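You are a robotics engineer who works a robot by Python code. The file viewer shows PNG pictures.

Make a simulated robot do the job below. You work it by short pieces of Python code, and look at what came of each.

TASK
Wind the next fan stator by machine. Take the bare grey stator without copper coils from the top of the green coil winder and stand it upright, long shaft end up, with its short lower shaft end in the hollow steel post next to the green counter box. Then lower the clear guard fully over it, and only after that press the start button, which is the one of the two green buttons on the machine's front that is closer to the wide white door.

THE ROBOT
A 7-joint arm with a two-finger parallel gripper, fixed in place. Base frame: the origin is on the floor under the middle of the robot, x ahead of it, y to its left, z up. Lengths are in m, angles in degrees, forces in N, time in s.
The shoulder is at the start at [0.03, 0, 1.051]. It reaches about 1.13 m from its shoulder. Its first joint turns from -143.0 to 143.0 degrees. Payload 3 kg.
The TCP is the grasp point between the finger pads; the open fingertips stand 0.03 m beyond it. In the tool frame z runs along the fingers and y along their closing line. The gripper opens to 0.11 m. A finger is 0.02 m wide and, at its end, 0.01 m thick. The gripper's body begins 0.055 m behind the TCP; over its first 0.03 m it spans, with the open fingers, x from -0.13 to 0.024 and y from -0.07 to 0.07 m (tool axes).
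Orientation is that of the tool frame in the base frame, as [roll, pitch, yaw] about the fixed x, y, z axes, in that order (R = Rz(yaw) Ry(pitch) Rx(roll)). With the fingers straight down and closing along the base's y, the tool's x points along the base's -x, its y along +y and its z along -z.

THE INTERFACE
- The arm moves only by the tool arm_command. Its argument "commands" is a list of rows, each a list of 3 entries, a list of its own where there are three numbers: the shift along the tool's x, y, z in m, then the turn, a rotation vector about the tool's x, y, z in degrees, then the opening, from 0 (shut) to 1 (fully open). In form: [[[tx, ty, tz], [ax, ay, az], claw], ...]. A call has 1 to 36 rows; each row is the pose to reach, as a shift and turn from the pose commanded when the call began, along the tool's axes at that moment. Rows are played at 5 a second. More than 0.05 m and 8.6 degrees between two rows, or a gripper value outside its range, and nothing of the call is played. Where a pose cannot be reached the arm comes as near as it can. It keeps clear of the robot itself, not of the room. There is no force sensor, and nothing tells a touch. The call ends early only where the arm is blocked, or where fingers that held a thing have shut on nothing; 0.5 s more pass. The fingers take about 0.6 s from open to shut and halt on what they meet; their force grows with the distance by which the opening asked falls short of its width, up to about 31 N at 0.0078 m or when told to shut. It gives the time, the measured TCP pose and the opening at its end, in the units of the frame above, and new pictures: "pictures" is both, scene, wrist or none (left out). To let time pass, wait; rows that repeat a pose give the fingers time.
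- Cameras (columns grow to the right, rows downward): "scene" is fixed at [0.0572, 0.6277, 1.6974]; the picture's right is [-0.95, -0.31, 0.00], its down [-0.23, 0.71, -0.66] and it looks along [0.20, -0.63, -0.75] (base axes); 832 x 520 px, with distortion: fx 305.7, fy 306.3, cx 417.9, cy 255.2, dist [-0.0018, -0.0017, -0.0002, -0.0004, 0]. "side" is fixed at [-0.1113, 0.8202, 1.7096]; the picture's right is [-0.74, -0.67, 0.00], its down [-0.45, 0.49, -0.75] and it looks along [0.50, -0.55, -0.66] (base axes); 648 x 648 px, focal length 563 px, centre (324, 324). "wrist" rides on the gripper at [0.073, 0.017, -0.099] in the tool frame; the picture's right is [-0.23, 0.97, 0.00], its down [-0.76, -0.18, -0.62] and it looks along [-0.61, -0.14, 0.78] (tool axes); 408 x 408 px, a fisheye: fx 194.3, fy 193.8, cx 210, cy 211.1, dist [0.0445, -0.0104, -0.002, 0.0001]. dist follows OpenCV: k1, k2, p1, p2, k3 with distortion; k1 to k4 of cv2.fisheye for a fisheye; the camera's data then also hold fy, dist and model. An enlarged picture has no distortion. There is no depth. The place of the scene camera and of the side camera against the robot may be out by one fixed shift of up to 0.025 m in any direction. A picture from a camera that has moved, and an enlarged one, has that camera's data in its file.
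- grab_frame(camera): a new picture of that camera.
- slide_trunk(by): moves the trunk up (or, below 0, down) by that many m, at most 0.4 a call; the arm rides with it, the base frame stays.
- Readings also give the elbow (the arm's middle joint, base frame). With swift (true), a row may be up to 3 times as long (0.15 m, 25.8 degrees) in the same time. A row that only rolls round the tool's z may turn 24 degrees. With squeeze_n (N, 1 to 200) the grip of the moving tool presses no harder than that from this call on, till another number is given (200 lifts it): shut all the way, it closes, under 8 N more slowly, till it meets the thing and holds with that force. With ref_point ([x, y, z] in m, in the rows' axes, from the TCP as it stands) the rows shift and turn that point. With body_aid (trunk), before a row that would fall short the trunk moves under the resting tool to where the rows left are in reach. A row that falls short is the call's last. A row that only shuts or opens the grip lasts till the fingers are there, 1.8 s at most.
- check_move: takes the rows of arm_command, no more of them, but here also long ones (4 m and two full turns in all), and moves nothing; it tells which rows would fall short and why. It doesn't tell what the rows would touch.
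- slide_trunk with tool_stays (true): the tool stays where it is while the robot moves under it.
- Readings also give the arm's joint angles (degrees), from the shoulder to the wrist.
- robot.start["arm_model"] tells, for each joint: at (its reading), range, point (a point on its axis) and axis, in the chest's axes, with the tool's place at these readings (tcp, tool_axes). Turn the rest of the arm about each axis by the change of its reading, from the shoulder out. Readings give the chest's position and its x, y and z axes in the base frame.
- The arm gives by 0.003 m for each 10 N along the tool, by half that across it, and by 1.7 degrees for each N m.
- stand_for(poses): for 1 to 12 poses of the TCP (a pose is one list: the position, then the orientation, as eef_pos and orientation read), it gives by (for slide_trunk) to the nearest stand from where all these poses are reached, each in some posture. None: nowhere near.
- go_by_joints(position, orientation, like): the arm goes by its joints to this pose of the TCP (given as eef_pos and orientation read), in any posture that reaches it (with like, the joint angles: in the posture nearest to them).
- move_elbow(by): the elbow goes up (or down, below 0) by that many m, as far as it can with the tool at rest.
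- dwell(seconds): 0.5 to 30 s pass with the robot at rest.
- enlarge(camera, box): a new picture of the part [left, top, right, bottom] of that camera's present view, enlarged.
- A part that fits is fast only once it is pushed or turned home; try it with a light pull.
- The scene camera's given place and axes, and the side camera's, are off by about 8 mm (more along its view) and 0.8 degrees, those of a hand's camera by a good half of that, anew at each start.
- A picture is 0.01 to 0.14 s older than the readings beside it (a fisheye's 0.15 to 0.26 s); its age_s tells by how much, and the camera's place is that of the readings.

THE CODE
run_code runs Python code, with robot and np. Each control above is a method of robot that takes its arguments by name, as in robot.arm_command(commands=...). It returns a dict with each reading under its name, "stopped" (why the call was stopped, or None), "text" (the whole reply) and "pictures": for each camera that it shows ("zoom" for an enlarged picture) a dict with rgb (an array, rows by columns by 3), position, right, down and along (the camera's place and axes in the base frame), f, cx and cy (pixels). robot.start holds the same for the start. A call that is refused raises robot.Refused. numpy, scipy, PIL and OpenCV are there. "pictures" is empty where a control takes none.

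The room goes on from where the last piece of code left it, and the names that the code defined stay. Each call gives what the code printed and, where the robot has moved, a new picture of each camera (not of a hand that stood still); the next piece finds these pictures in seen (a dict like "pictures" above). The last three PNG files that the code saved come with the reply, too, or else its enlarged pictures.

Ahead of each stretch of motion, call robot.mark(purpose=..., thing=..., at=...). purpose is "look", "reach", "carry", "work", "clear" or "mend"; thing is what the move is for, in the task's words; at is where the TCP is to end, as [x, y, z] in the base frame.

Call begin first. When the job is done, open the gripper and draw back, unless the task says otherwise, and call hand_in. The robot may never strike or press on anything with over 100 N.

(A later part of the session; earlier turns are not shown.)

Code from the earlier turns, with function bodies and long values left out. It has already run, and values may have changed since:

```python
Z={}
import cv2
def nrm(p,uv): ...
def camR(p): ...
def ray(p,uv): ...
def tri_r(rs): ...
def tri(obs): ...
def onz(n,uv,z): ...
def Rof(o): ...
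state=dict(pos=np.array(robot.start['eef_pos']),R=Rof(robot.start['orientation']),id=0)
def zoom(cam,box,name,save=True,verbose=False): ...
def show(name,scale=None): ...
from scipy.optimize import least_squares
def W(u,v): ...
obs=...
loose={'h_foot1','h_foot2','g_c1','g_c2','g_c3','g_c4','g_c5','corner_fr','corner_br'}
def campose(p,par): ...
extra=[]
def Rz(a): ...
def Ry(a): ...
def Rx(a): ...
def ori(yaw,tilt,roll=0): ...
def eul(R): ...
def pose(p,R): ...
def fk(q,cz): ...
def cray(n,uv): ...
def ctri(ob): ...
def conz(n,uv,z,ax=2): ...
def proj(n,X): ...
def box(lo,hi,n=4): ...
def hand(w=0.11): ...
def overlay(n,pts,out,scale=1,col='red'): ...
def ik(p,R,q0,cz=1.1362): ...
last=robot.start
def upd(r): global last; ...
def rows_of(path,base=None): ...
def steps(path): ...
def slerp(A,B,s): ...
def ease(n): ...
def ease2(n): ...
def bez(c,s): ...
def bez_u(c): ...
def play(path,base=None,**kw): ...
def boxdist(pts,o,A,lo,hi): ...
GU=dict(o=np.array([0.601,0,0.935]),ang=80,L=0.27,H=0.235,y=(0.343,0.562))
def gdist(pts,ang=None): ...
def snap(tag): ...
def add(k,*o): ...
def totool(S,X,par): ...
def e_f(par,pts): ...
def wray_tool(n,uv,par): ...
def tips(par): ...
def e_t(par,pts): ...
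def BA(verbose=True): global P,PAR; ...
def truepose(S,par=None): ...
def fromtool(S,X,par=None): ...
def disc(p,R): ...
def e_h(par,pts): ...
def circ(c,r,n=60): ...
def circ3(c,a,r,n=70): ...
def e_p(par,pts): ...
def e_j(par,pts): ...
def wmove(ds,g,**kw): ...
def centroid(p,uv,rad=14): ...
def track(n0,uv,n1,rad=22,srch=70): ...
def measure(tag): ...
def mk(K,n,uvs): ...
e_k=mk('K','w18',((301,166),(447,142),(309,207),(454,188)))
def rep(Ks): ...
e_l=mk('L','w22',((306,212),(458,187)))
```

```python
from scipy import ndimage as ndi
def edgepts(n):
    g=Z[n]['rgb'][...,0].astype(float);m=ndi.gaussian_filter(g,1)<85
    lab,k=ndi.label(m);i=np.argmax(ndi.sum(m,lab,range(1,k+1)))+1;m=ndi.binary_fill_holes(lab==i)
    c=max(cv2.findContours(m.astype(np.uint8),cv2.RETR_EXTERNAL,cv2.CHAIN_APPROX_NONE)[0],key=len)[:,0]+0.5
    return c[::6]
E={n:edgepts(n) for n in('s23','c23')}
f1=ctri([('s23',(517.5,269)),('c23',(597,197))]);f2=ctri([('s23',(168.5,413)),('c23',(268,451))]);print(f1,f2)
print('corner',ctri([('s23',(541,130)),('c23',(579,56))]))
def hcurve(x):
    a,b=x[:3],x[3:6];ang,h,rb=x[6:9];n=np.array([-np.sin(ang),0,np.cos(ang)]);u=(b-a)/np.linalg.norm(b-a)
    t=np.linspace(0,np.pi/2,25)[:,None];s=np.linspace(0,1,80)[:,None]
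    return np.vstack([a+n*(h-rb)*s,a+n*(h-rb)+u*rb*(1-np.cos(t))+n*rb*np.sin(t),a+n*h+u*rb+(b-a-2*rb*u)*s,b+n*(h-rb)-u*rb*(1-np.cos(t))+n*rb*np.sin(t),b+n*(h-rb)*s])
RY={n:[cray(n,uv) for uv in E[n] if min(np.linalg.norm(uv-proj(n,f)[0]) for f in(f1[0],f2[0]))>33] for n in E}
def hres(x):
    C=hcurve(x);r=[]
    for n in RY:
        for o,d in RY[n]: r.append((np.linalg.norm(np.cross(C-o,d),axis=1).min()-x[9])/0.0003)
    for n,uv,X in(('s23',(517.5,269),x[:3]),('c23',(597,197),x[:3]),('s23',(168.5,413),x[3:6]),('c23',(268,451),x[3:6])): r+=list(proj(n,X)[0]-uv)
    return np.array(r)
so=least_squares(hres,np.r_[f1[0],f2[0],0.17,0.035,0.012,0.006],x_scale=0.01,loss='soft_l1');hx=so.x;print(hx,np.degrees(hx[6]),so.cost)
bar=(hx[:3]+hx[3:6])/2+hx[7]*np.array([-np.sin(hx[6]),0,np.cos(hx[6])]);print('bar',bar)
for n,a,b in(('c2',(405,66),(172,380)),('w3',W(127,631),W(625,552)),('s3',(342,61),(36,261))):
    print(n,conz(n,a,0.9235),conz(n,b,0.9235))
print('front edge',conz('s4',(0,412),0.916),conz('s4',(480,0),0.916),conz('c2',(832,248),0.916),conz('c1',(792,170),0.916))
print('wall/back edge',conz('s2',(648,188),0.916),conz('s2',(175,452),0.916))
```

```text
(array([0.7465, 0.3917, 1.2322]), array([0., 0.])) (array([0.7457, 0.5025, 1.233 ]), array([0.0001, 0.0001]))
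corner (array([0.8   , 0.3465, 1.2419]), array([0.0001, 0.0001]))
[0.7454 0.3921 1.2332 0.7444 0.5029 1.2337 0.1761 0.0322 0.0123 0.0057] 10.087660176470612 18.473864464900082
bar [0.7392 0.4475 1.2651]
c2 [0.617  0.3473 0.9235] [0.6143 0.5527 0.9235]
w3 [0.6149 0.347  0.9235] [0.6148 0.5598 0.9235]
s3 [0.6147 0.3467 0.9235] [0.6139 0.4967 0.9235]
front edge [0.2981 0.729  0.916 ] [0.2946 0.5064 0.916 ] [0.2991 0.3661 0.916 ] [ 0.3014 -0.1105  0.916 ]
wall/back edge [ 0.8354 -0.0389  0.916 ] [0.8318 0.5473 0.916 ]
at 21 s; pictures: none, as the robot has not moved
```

```python
HG=np.array([0.6148,0.4475,0.9235]);bar=np.array([0.740,0.4475,1.265])
GU.update(o=np.array([0.6148,0,0.9235]),ang=80,L=0.283,H=0.24,y=(0.344,0.565))
def barat(a): return HG+Ry(-a)@(bar-HG)
def hp(a,t0,t1,roll,depth=0.014):
    R=ori(0,t0+(t1-t0)*a/80,roll);return barat(a)-depth*R[:,2],R
q=np.array(last['joint angles'])
for roll in(-90,90):
  for t0,t1 in((10,90),(15,75),(20,65)):
    pH,RH=hp(0,t0,t1,roll)
    pp=[(state['pos']+[-0.02,-0.02,0.10],state['R'],.4),(np.array([0.52,0.43,1.34]),slerp(state['R'],RH,.5),.4),(pH-0.07*RH[:,2],RH,.4)]+[hp(a,t0,t1,roll)+(0,) for a in range(0,81,10)]
    pe,Re=pp[-1][:2];Rbn=ori(0,t1,roll)
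    pp+=[(pe-0.05*Re[:,2],Re,0),(np.array([0.21,0.52,0.95]),Rbn,0),(P['btn']-0.03*Rbn[:,2]-[0.04,0,0],Rbn,0),(P['btn']-0.03*Rbn[:,2]+[0.005,0,0],Rbn,0)]
    print(roll,t0,t1,robot.check_move(commands=rows_of(pp))['text'])
    qq=q.copy()
    for i,(p,R,g) in enumerate(pp):
        qq,e=ik(p,R,qq)
        if i in(3,7,11,12,15):print('    ',i,qq.round(0),round(e,2),fk(qq,1.136)[2][3:6].round(2).tolist())
```

```text
-90 10 90 would fall short: row 3, 4, 5 (row 3: joint 6 at its end (1 is at the shoulder); short by 0.109 m and 16.0 degrees; another posture of the arm reaches the last pose; with body_aid the robot looks for a place from which the rows are in reach)
     3 [ -17.   20.  -12.   13. -164.  -15.  119.] 15.35 [[0.37, 0.21, 1.4], [0.43, 0.25, 1.37], [0.57, 0.33, 1.43]]
     7 [ -17.   10.  -36.   22. -157.   -6.  149.] 0.0 [[0.15, 0.3, 1.43], [0.21, 0.32, 1.4], [0.33, 0.45, 1.4]]
     11 [-79.  24. -17.  24. -66.  28.  77.] 0.0 [[-0.04, 0.4, 1.3], [-0.04, 0.42, 1.23], [0.09, 0.45, 1.11]]
     12 [-86.  24. -17.  23. -61.  29.  75.] 0.0 [[-0.08, 0.39, 1.3], [-0.08, 0.41, 1.23], [0.04, 0.45, 1.11]]
     15 [-86.  37.  -7.   7. -86.  30.  48.] 8.64 [[-0.01, 0.35, 1.05], [-0.02, 0.4, 1.0], [0.07, 0.5, 0.88]]
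-90 15 75 would fall short: row 3, 4, 5 (row 3: joint 6 at its end (1 is at the shoulder); short by 0.09 m and 13.0 degrees; another posture of the arm reaches the last pose; with body_aid the robot looks for a place from which the rows are in reach)
     3 [ -15.   19.  -13.   13. -164.  -13.  120.] 14.49 [[0.37, 0.21, 1.4], [0.43, 0.24, 1.38], [0.57, 0.33, 1.43]]
     7 [ -15.   10.  -36.   21. -152.   -9.  144.] 0.0 [[0.17, 0.29, 1.43], [0.23, 0.32, 1.4], [0.34, 0.45, 1.41]]
     11 [-83.  22. -13.  25. -66.  23.  74.] 0.0 [[-0.04, 0.41, 1.35], [-0.03, 0.42, 1.28], [0.1, 0.45, 1.16]]
     12 [-90.  21. -13.  25. -60.  24.  71.] 0.0 [[-0.08, 0.39, 1.36], [-0.07, 0.42, 1.3], [0.05, 0.45, 1.17]]
     15 [-86.  37.  -6.   3. -76.  28.  36.] 5.13 [[-0.0, 0.35, 1.05], [-0.01, 0.41, 1.01], [0.08, 0.52, 0.9]]
-90 20 65 would fall short: row 3, 4, 5 (row 3: joint 6 at its end (1 is at the shoulder); short by 0.071 m and 11.0 degrees; another posture of the arm reaches the last pose; with body_aid the robot looks for a place from which the rows are in reach)
     3 [ -13.   19.  -15.   14. -164.  -12.  120.] 13.7 [[0.36, 0.21, 1.41], [0.42, 0.24, 1.38], [0.56, 0.33, 1.43]]
     7 [ -13.   10.  -36.   20. -151.  -10.  142.] 0.0 [[0.18, 0.29, 1.43], [0.23, 0.32, 1.4], [0.35, 0.45, 1.42]]
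     11 [ -64.   19.  -36.   35. -111.    7.  148.] 5.92 [[-0.08, 0.33, 1.32], [-0.03, 0.32, 1.27], [0.12, 0.39, 1.22]]
     12 [ -71.   18.  -36.   37. -122.    5.  160.] 5.78 [[-0.12, 0.32, 1.34], [-0.06, 0.3, 1.3], [0.08, 0.39, 1.24]]
     15 [-86.  37.  -5.   1. -68.  28.  24.] 3.17 [[0.01, 0.35, 1.05], [0.0, 0.42, 1.02], [0.09, 0.53, 0.92]]
90 10 90 would fall short: row 3, 4, 5, 10, 11, 12, 13, 14, 15, 16 (row 3: joint 6 at its end (1 is at the shoulder); short by 0.103 m and 33.0 degrees; another posture of the arm reaches the last pose; with body_aid the robot looks for a place from which the rows are in reach)
     3 [-34.  21.  -1.  -4.  -6.  37. 121.] 13.98 [[0.38, 0.23, 1.38], [0.42, 0.27, 1.42], [0.57, 0.36, 1.43]]
     7 [-87.  28.  14. -17. -51.  39. 105.] 0.0 [[0.18, 0.39, 1.23], [0.19, 0.4, 1.3], [0.33, 0.45, 1.4]]
     11 [-141.   37.   29.   -5.  -72.   31.  172.] 6.62 [[-0.02, 0.32, 1.09], [-0.01, 0.4, 1.1], [0.11, 0.52, 1.12]]
     12 [-141.   37.   26.   -5.  -75.   34.  172.] 7.61 [[-0.05, 0.33, 1.08], [-0.05, 0.4, 1.09], [0.05, 0.54, 1.11]]
     15 [-100.   37.    3.   -4.  -67.   30.  172.] 17.45 [[0.0, 0.35, 1.05], [-0.0, 0.43, 1.04], [0.1, 0.56, 0.98]]
90 15 75 would fall short: row 3, 4, 5, 11, 12, 13, 14, 15, 16 (row 3: joint 6 at its end (1 is at the shoulder); short by 0.084 m and 28.0 degrees; another posture of the arm reaches the last pose; with body_aid the robot looks for a place from which the rows are in reach)
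     3 [-34.  21.  -1.  -4.  -8.  36. 121.] 12.73 [[0.37, 0.24, 1.37], [0.41, 0.27, 1.42], [0.57, 0.36, 1.43]]
     7 [  3.  15. -36.  -7.   1.  39. 160.] 0.85 [[0.28, 0.23, 1.37], [0.28, 0.29, 1.41], [0.35, 0.45, 1.42]]
     11 [-47.  10. -36.  19.   6.  18. 172.] 15.24 [[-0.01, 0.32, 1.43], [0.02, 0.38, 1.4], [0.15, 0.42, 1.3]]
     12 [-54.   9. -36.  20.   8.  18. 172.] 15.3 [[-0.05, 0.3, 1.44], [-0.03, 0.36, 1.42], [0.11, 0.42, 1.31]]
     15 [-100.   37.    5.   -4.  -57.   29.  172.] 12.1 [[0.01, 0.35, 1.05], [0.01, 0.43, 1.04], [0.11, 0.56, 0.98]]
90 20 65 would fall short: row 3, 4, 5, 11, 12, 13, 14, 15, 16 (row 3: joint 6 at its end (1 is at the shoulder); short by 0.064 m and 21.0 degrees; another posture of the arm reaches the last pose; with body_aid the robot looks for a place from which the rows are in reach)
     3 [-35.  21.  -1.  -4. -11.  34. 121.] 11.5 [[0.37, 0.25, 1.37], [0.41, 0.28, 1.42], [0.56, 0.37, 1.42]]
     7 [-41.  13. -15.  12. -15.  23. 158.] 0.0 [[0.19, 0.3, 1.51], [0.22, 0.37, 1.51], [0.35, 0.45, 1.42]]
     11 [-46.  10. -36.  19.  10.  17. 172.] 11.13 [[-0.0, 0.32, 1.43], [0.03, 0.38, 1.4], [0.16, 0.42, 1.29]]
     12 [-52.   8. -36.  19.  13.  18. 172.] 10.86 [[-0.05, 0.3, 1.44], [-0.02, 0.36, 1.42], [0.11, 0.42, 1.31]]
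     15 [-99.  37.   5.  -5. -51.  29. 172.] 8.58 [[0.02, 0.35, 1.05], [0.02, 0.43, 1.05], [0.12, 0.56, 0.98]]
at 21 s; pictures: scene, wrist, side
```

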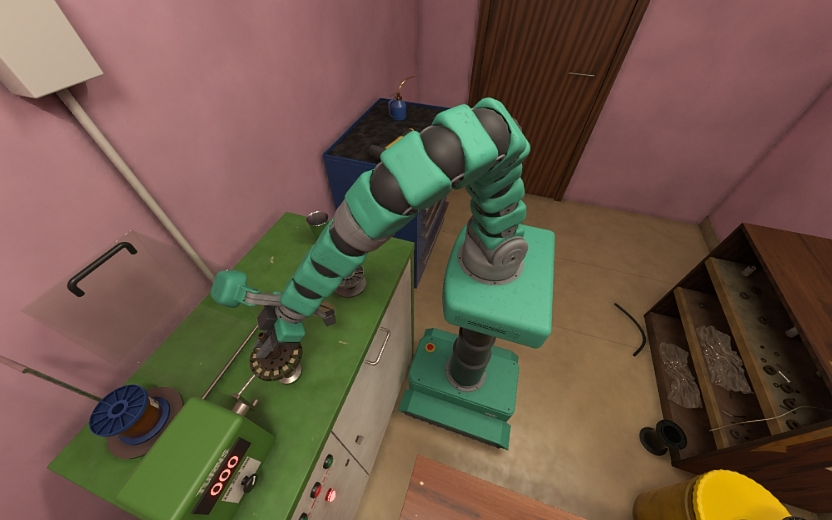

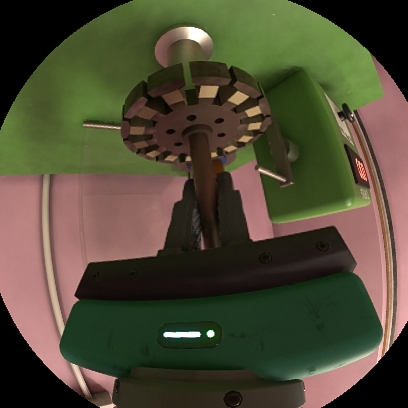

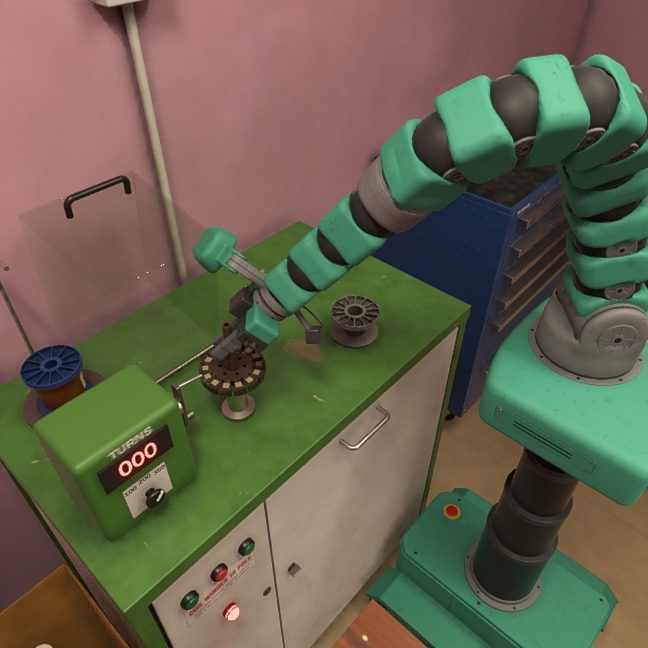

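```python
def hori(t,lam): 
    R=ori(0,t,-90);Rl=R@Ry(lam)
    return Rl if Rl[1,2]*lam>=0 else R@Ry(-lam)
def hp(a,t0,t1,l0,l1,depth=0.013):
    R=hori(t0+(t1-t0)*a/80,l0+(l1-l0)*a/80);return barat(a)-depth*R[:,2],R
print(hori(45,25))
for t0 in(30,35,40,45,50):
  for l0 in(15,25,35):
    t1,l1=65,l0
    pH,RH=hp(0,t0,t1,l0,l1)
    pp=[(state['pos']+[-0.02,-0.02,0.10],state['R'],.4),(np.array([0.52,0.41,1.32]),slerp(state['R'],RH,.6),.4),(pH-0.07*RH[:,2],RH,.4)]+[hp(a,t0,t1,l0,l1)+(0,) for a in range(0,81,10)]
    pe,Re=pp[-1][:2];Rbn=hori(65,l1)
    pp+=[(pe-0.05*Re[:,2],Re,0),(np.array([0.21,0.50,0.95]),Rbn,0),(P['btn']-0.03*Rbn[:,2]-[0.04,0,0],Rbn,0),(P['btn']-0.03*Rbn[:,2]+[0.005,0,0],Rbn,0)]
    print(t0,l0,robot.check_move(commands=rows_of(pp))['text'][:150])
```

```text
[[ 0.2988 -0.7071  0.6409]
 [-0.9063  0.      0.4226]
 [-0.2988 -0.7071 -0.6409]]
30 15 every row is in reach
30 25 would fall short: row 12, 13, 14 (row 12: joint 4 at its end (1 is at the shoulder); short by 0.041 m and 3.0 degrees; another posture of the arm reac
30 35 would fall short: row 11, 12, 13, 14, 15 (row 11: joint 4 at its end (1 is at the shoulder); short by 0.044 m and 3.0 degrees; another posture of the 
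35 15 every row is in reach
35 25 would fall short: row 12, 13, 14 (row 12: joint 4 at its end (1 is at the shoulder); short by 0.043 m and 3.0 degrees; another posture of the arm reac
35 35 would fall short: row 11, 12, 13, 14, 15 (row 11: joint 4 at its end (1 is at the shoulder); short by 0.058 m and 4.0 degrees; another posture of the 
40 15 every row is in reach
40 25 would fall short: row 12, 13, 14 (row 12: joint 4 at its end (1 is at the shoulder); short by 0.044 m and 3.0 degrees; another posture of the arm reac
40 35 would fall short: row 11, 12, 13, 14, 15, 16 (row 11: joint 4 at its end (1 is at the shoulder); short by 0.061 m and 3.0 degrees; another posture of 
45 15 every row is in reach
45 25 would fall short: row 12, 13, 14 (row 12: joint 4 at its end (1 is at the shoulder); short by 0.046 m and 2.0 degrees; another posture of the arm reac
45 35 would fall short: row 11, 12, 13, 14, 15 (row 11: joint 4 at its end (1 is at the shoulder); short by 0.061 m and 2.0 degrees; another posture of the 
50 15 every row is in reach
50 25 would fall short: row 12, 13, 14 (row 12: joint 4 at its end (1 is at the shoulder); short by 0.049 m and 2.0 degrees; another posture of the arm reac
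50 35 would fall short: row 10, 11, 12, 13, 14, 15, 16 (row 10: joint 4 at its end (1 is at the shoulder); short by 0.008 m and 0.0 degrees; another posture
at 21 s; pictures: scene, wrist, side
```

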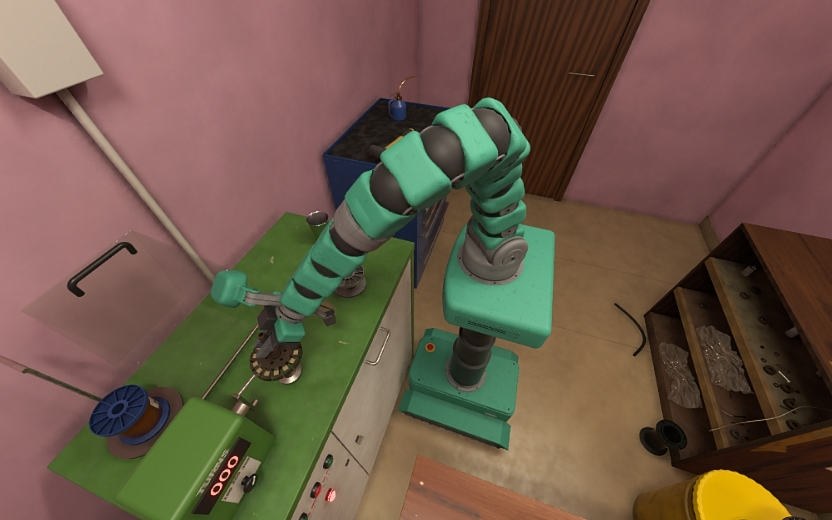

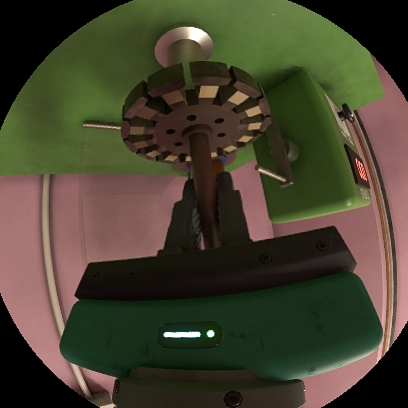

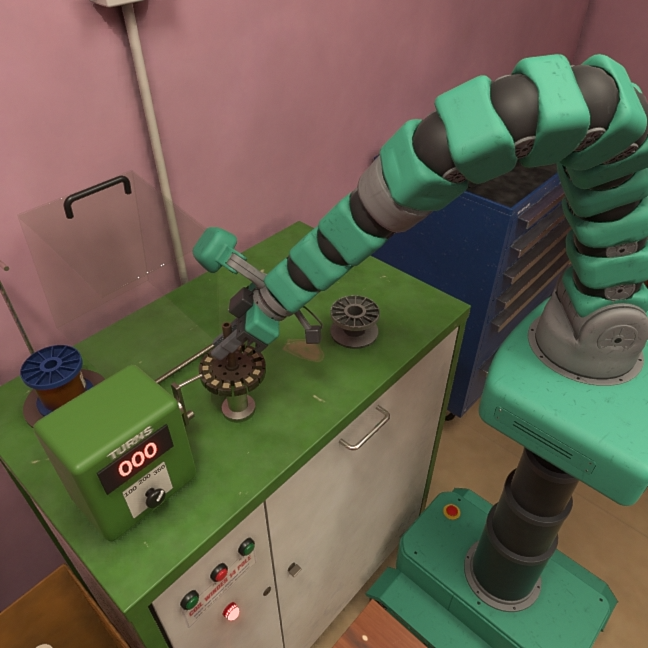

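```python
p0,Rb=state['pos'],state['R']
pc=p0+[-0.015,-0.018,0.10]
f=bez_u([p0,p0+[-0.02,-0.02,0.04],pc])
path=[(p0,Rb,0.36)]+[(f(s),Rb,0.36) for s in ease2(6)]
print(steps(path),min(gdist(hand(0.04)@R.T+p) for p,R,g in path))
robot.mark(purpose='clear',thing='bare grey stator',at=[float(a) for a in pc])
r=play(path);snap('4')
zoom('wrist',[110,0,285,175],'w24');zoom('side',[170,290,300,425],'s24');zoom('scene',[205,295,343,390],'c24')
```

```text
(np.float64(0.024065224964855823), np.float64(0.0)) 0.06508008315121974
{'t': 23.3, 'eef_pos': [0.4327, 0.4133, 1.1904], 'orientation': [-179.3, 44.2, -134.4], 'grip_width': 0.0395, 'joint angles': [-45.0, 4.2, -2.8, 31.3, -50.6, -1.3, 54.8], 'elbow': [0.1954, 0.1921, 1.5394], 'chest position': [0.001, -0.0001, 1.1344]}
at 23 s; pictures: scene, wrist, side, w24.png, s24.png, c24.png
```

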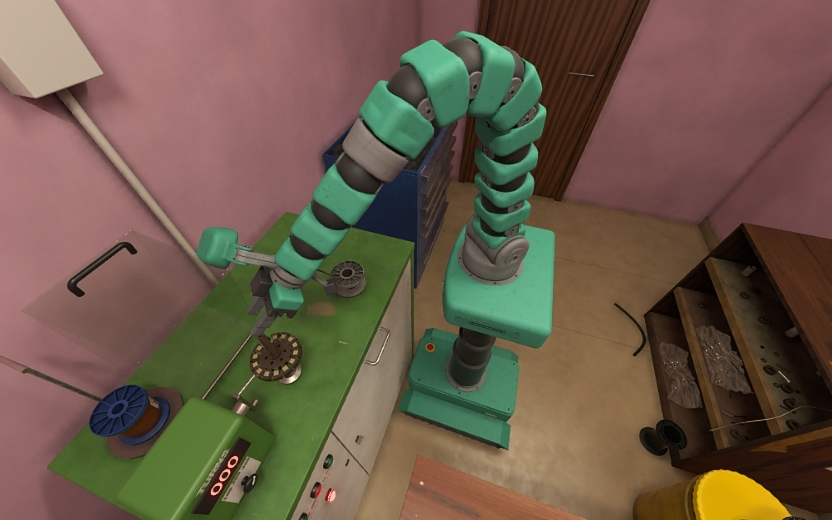

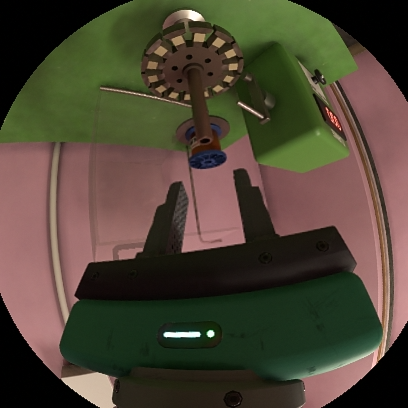

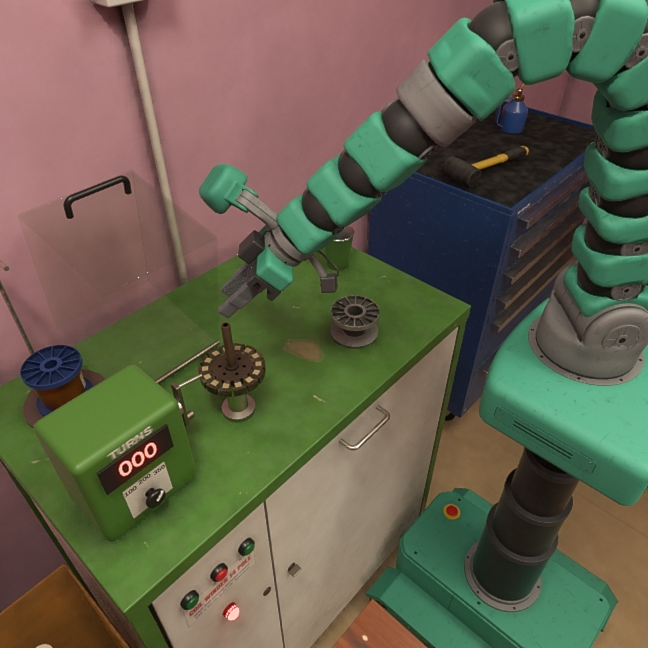

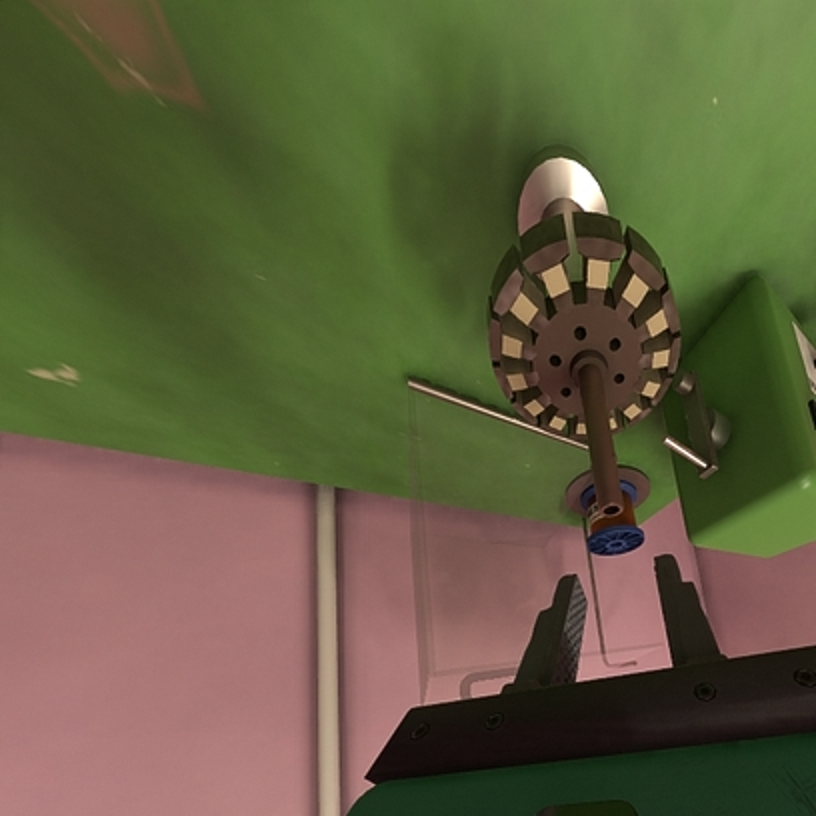

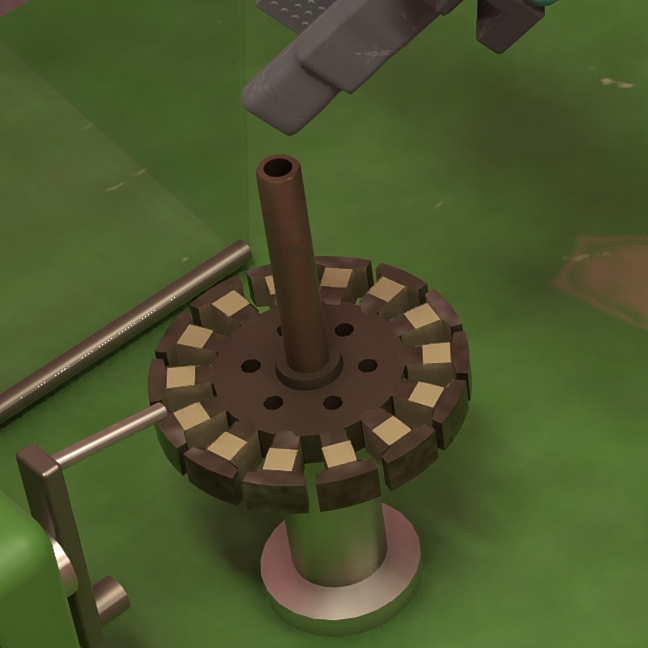

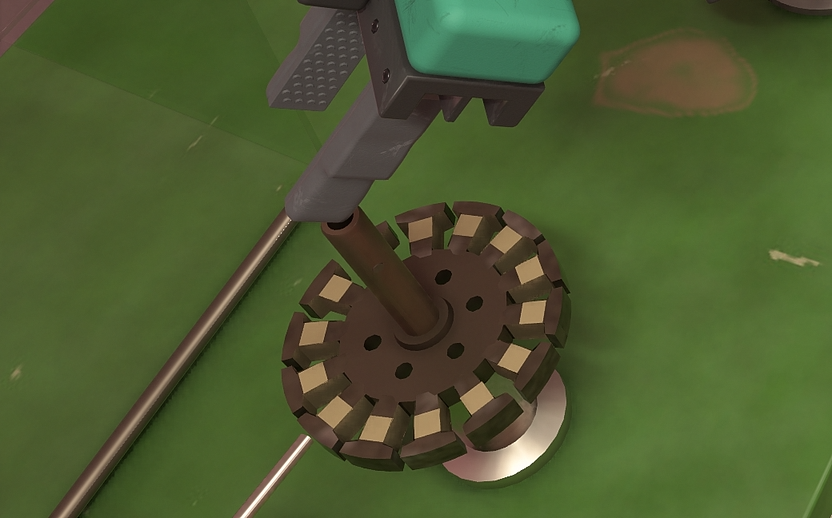

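```python
print('stator top',ctri([('s24',(278.5,167)),('w24',W(612,509))]))
pole=ctri([('s2',(15,275)),('c3',(95,395))]);print('pole end',pole)
T0,T1,LA=35,68,15
pH,RH=hp(0,T0,T1,LA,LA)
pre=pH-0.055*RH[:,2]+[0,0,0.003]
p0,Rb=state['pos'],state['R']
f=bez_u([p0,p0+[0.0,0,0.14],pre-0.11*RH[:,2]+[-0.04,0,-0.03],pre])
path=[(f(s),slerp(Rb,RH,min(1,s/0.95)),0.36) for s in ease2(16)]
print(steps(path),[round(gdist(hand(0.04)@R.T+p),3) for p,R,g in path],min(np.linalg.norm(hand(0.04)@R.T+p-pole[0],axis=1).min() for p,R,g in path))
arc=[hp(a,T0,T1,LA,LA)+(0,) for a in range(0,81,8)]
print([round(gdist(hand(0.012)@R.T+p,80-a),3) for (p,R,g),a in zip(arc,range(0,81,8))],gdist(hand(0.036)@RH.T+pH),min(np.linalg.norm(hand(0.04)@R.T+p-pole[0],axis=1).min() for p,R,g in arc))
print(robot.check_move(commands=rows_of(path+arc))['text'])
```

```text
stator top (array([0.4517, 0.4325, 1.1248]), array([0.0001, 0.0001]))
pole end (array([0.7055, 0.633 , 1.2168]), array([0.0001, 0.0001]))
(np.float64(0.03197199714687135), np.float64(5.2124839283084485)) [np.float64(0.09), np.float64(0.087), np.float64(0.084), np.float64(0.084), np.float64(0.085), np.float64(0.088), np.float64(0.097), np.float64(0.1), np.float64(0.097), np.float64(0.095), np.float64(0.09), np.float64(0.081), np.float64(0.072), np.float64(0.062), np.float64(0.055), np.float64(0.051)] 0.1968764390698788
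[np.float64(0.005), np.float64(0.006), np.float64(0.008), np.float64(0.009), np.float64(0.01), np.float64(0.012), np.float64(0.011), np.float64(0.01), np.float64(0.008), np.float64(0.007), np.float64(0.006)] 0.00039675234511304946 0.16153554435270526
every row is in reach
at 23 s; pictures: scene, wrist, side
```

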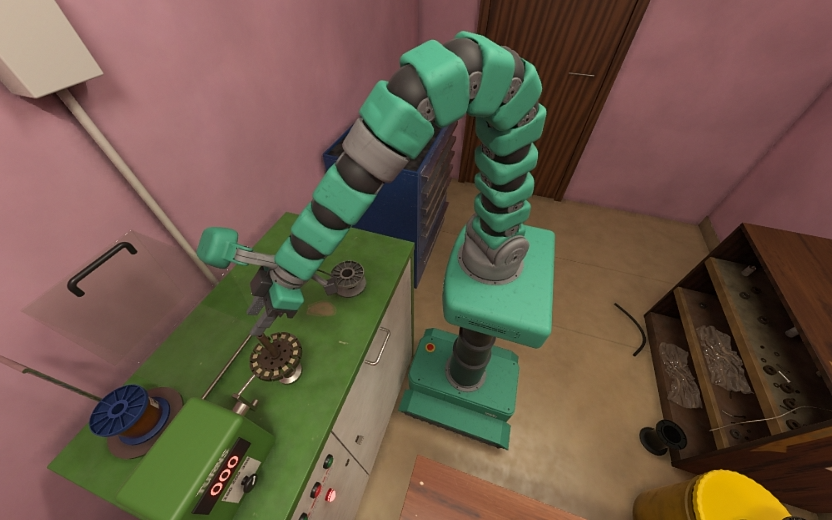

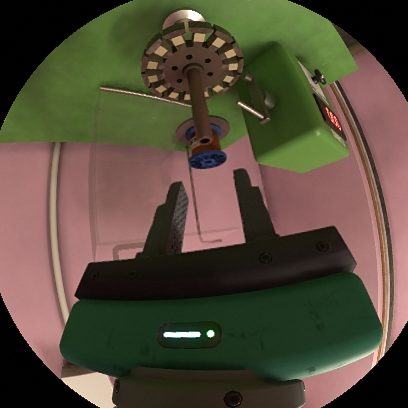

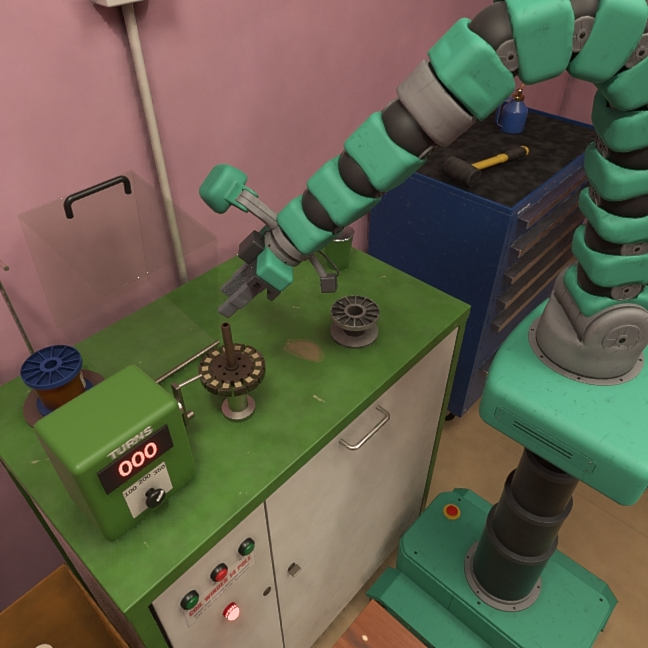

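```python
path=[(f(s),slerp(Rb,RH,min(1,s/0.95)),0.36 if s<0.5 else 0.29) for s in ease2(16)]
robot.mark(purpose='reach',thing='handle of the clear guard',at=[float(a) for a in pH])
r=play(path);snap('5');print(pre,eul(RH))
zoom('wrist',[120,70,290,240],'w25');zoom('side',[42,130,168,256],'s25');zoom('scene',[45,205,185,305],'c25')
```

```text
{'t': 27.0, 'eef_pos': [0.7045, 0.4281, 1.3224], 'orientation': [-144.3, 12.8, -81.2], 'grip_width': 0.0321, 'joint angles': [-67.0, 18.6, 19.1, 0.9, -21.5, 25.1, -69.7], 'elbow': [0.3613, 0.2663, 1.4634], 'chest position': [0.0009, 0.0002, 1.1352]}
[0.7023 0.4299 1.3218] [-144.06133642303107, 12.240295486395203, -81.26261481208485]
at 27 s; pictures: scene, wrist, side, w25.png, s25.png, c25.png
```

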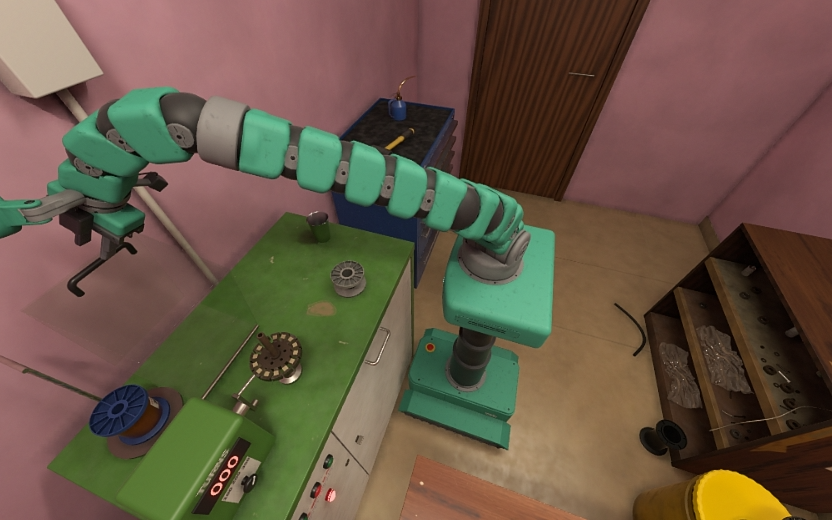

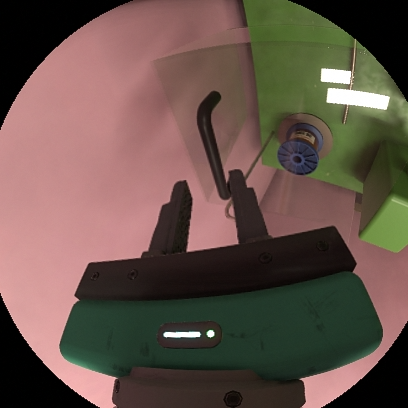

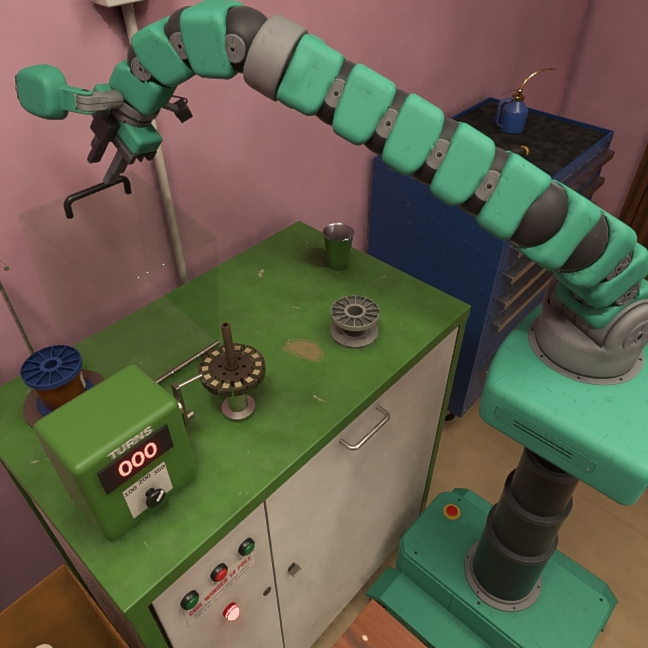

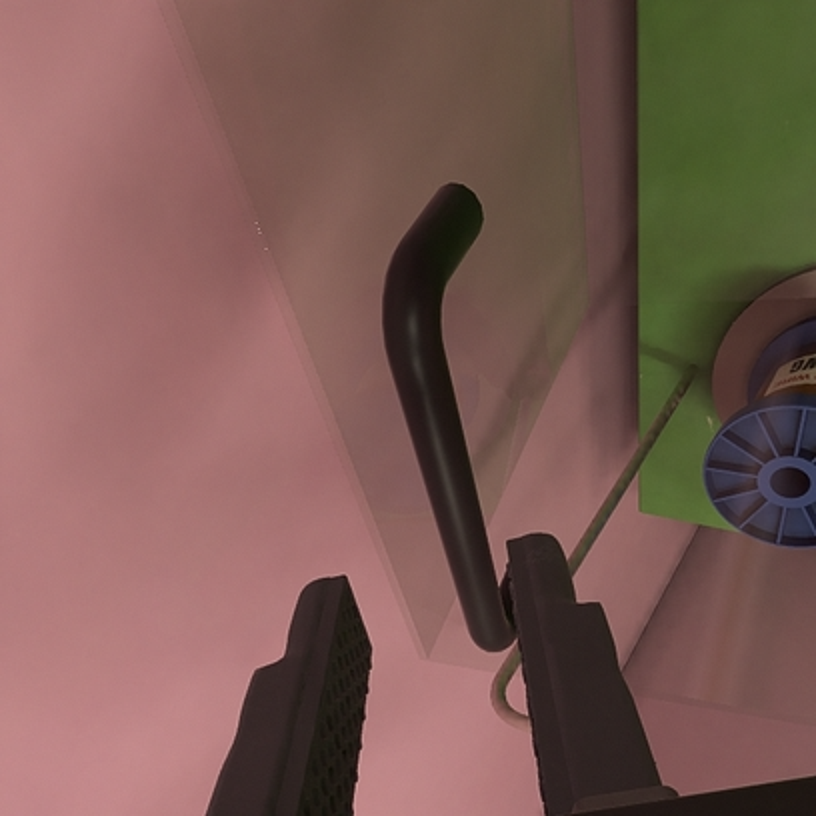

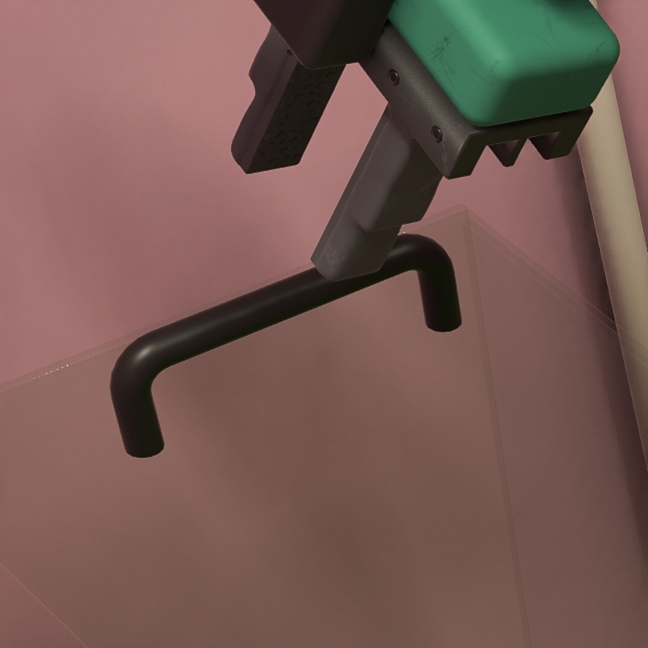

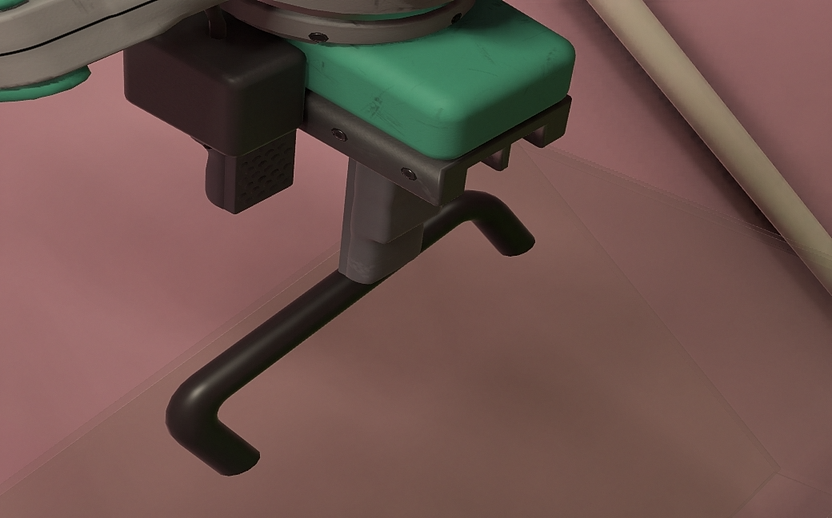

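```python
S6=dict(state)
obs['h_foot1']=[('s23',(517.5,269)),('c23',(597,197)),('w25',W(459.5,209))];obs['h_foot2']=[('s23',(168.5,413)),('c23',(268,451))]
loose-={'h_foot2'}
add('g_c2',('w25',W(418,659)))
add('ring1',('c25',(318,37)));add('ring2',('c25',(457,18)))
BA(['h_foot1','h_foot2','g_c2','g_c3','hinge_end','btn'])
f1=(P['h_foot1'],);f2=(P['h_foot2'],)
RY={n:[cray(n,uv) for uv in E[n] if min(np.linalg.norm(uv-proj(n,f)[0]) for f in(f1[0],f2[0]))>33] for n in E}
RY['w25']=[cray('w25',W(*uv)) for uv in((383,310),(398,390),(420,465),(443,545),(470,632),(442,310),(455,400),(476,490),(495,575),(405,232),(465,255),(492,652))]
so=least_squares(hres,hx,x_scale=0.01,loss='soft_l1');hx=so.x;print(hx,np.degrees(hx[6]),so.cost,so.fun[-20:].round(1))
bar=(hx[:3]+hx[3:6])/2+hx[7]*np.array([-np.sin(hx[6]),0,np.cos(hx[6])]);print('bar',bar,totool(S6,bar,PAR))
overlay('w25',hcurve(hx)[::3],'o1.png',2)
```

```text
big pin_end w22 [-0.3176  1.6248]
cost 81.77490289386108
scene [-0.0001 -0.005   0.0029] [-0.3283  0.2632  0.3238]
side [-0.0008  0.0024 -0.0015] [ 0.0793 -0.276   0.3061]
w [ 0.0047  0.0009 -0.0033] [0.0661 0.0408 0.1328]
common [-0.0037 -0.0097  0.0058]
pose 0 [0.     0.0001 0.0001] [0.1178 0.2187 0.0222]
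pose 1 [ 0.0009  0.0001 -0.0009] [0.1225 0.0391 0.0551]
pose 2 [-0.0012  0.0001  0.0027] [-0.1436  0.0188 -0.0737]
pose 4 [ 0.0005  0.0005 -0.0013] [-0.1154  0.1723 -0.0703]
pose 5 [-0.0003 -0.0003 -0.0005] [ 0.008  -0.1797  0.0662]
pose 6 [-0.0005 -0.0003 -0.0001] [ 0.0436 -0.1572  0.0017]
pose 9 [-0.0001 -0.0006 -0.0003] [ 0.1611  0.0528 -0.2239]
pose 11 [0.0006 0.0004 0.0012] [-0.004  -0.0199  0.0609]
h_foot1 [0.7452 0.3912 1.232 ]
h_foot2 [0.7452 0.5019 1.2327]
g_c2 [0.7988 0.5628 1.2421]
g_c3 [0.5676 0.3424 1.1924]
hinge_end [0.6143 0.3464 0.9238]
btn [0.2898 0.5646 0.8037]
[0.7449 0.3915 1.2328 0.7443 0.5021 1.2331 0.1784 0.0322 0.0124 0.0057] 10.22187264544994 19.482213180662484 [ 0.7 -0.   0.1  0.7 -0.5  0.7 -0.1  0.2 -0.2  2.   0.5 -1.3  0.3 -0.8 -0.7 -0.2  0.2  0.2  0.7  0.9]
bar [0.7389 0.4468 1.2647] [0.0004 0.0059 0.0701]
at 27 s; pictures: o1.png
```

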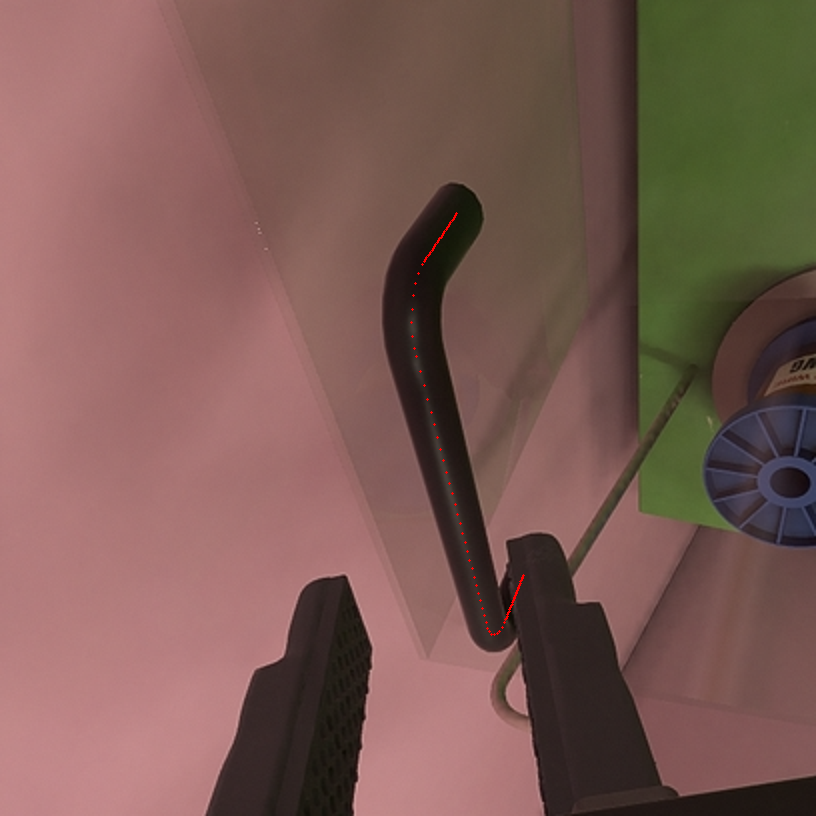

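```python
HG=np.array([0.6143,bar[1],0.9235])
pH,RH=hp(0,T0,T1,LA,LA)
p0,Rb=truepose(S6)
f=bez_u([p0,pH-0.035*RH[:,2],pH])
path=[(f(s),slerp(Rb,RH,s),0.29) for s in ease2(6)]+[(pH,RH,0.0)]
arc=[hp(80*s,T0,T1,LA,LA)+(0,) for s in ease2(26)]
ck=robot.check_move(commands=rows_of(path+arc,(p0,Rb)))['text'];print(ck)
if ck.startswith('every'):
    robot.mark(purpose='reach',thing='handle of the clear guard',at=[float(a) for a in pH])
    r=play(path,(p0,Rb));print(pH)
    zoom('wrist',[120,90,290,260],'w26');zoom('side',[42,130,168,256],'s26')
```

```text
every row is in reach
{'t': 29.2, 'eef_pos': [0.7304, 0.446, 1.2723], 'orientation': [-144.2, 11.9, -81.4], 'grip_width': 0.0114, 'joint angles': [-64.0, 21.8, 18.0, -0.6, -15.4, 24.9, -70.2], 'elbow': [0.3856, 0.2849, 1.4155], 'chest position': [0.001, 0.0005, 1.1349]}
[0.7317 0.4435 1.2749]
at 29 s; pictures: scene, wrist, side, w26.png, s26.png
```

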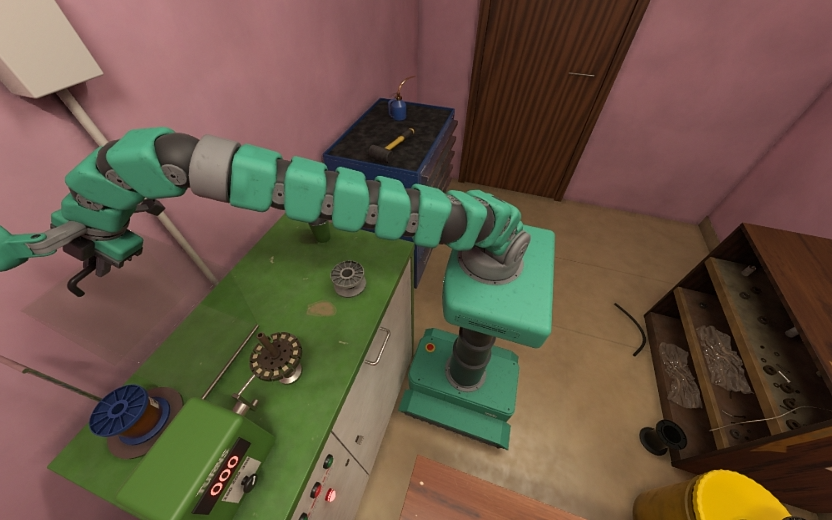

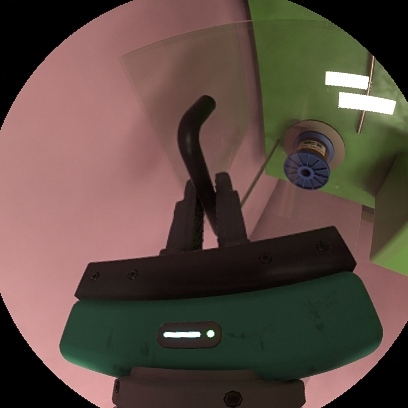

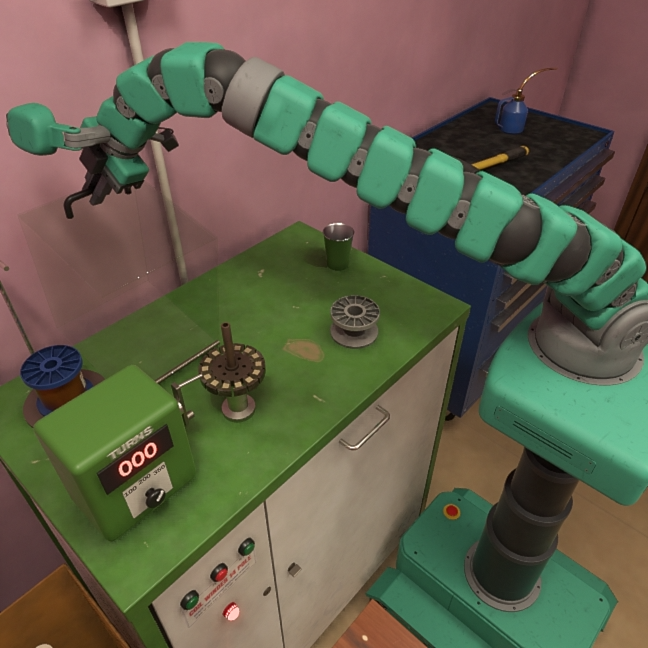

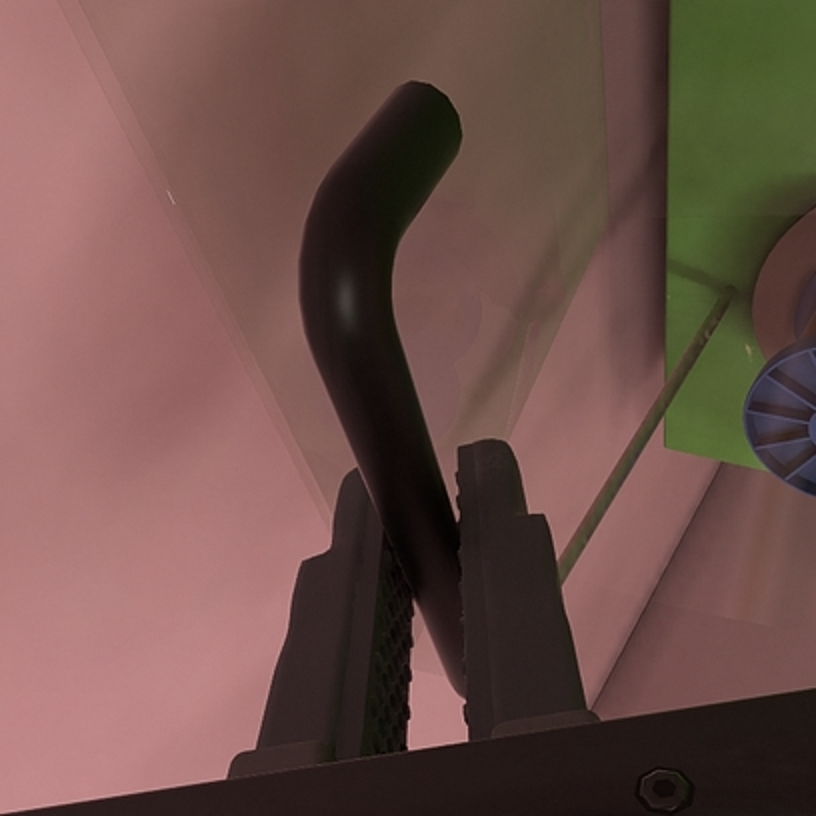

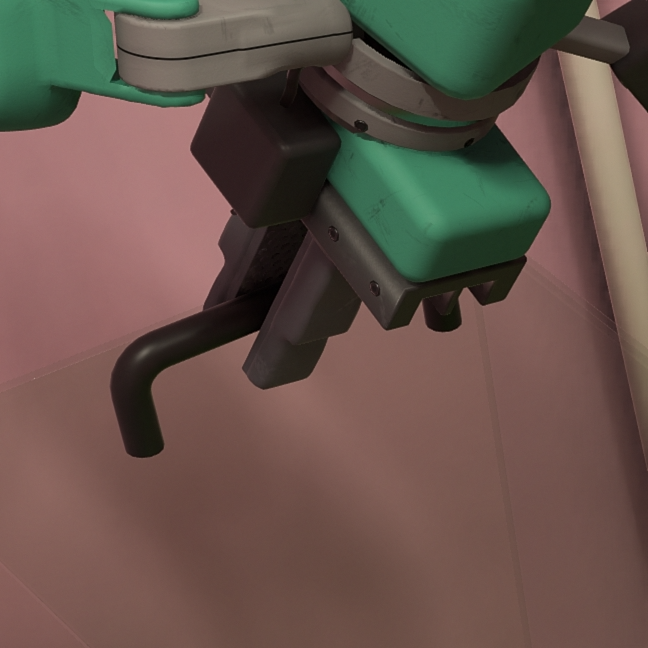

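```python
pE,RE=hp(80,T0,T1,LA,LA)
A1=62
arc=[hp(A1*s,T0,T1,LA,LA)+(0,) for s in ease2(22)]
robot.mark(purpose='work',thing='clear guard',at=[float(a) for a in pE])
r=play(arc,(pH,RH));print(arc[-1][0],eul(arc[-1][1]));snap('6')
zoom('wrist',[120,90,290,260],'w27');zoom('side',[110,220,360,470],'s27')
```

```text
{'t': 34.1, 'eef_pos': [0.3592, 0.445, 1.1995], 'orientation': [-118.2, 7.3, -76.9], 'grip_width': 0.0114, 'joint angles': [-80.3, 4.3, 22.3, 33.2, -123.6, 26.9, 48.0], 'elbow': [0.2003, 0.2156, 1.4793], 'chest position': [0.0005, 0.0016, 1.1349]}
[0.3606 0.4435 1.1998] [-118.58272569900014, 7.305141440100642, -76.8632452254358]
at 34 s; pictures: scene, wrist, side, w27.png, s27.png
```

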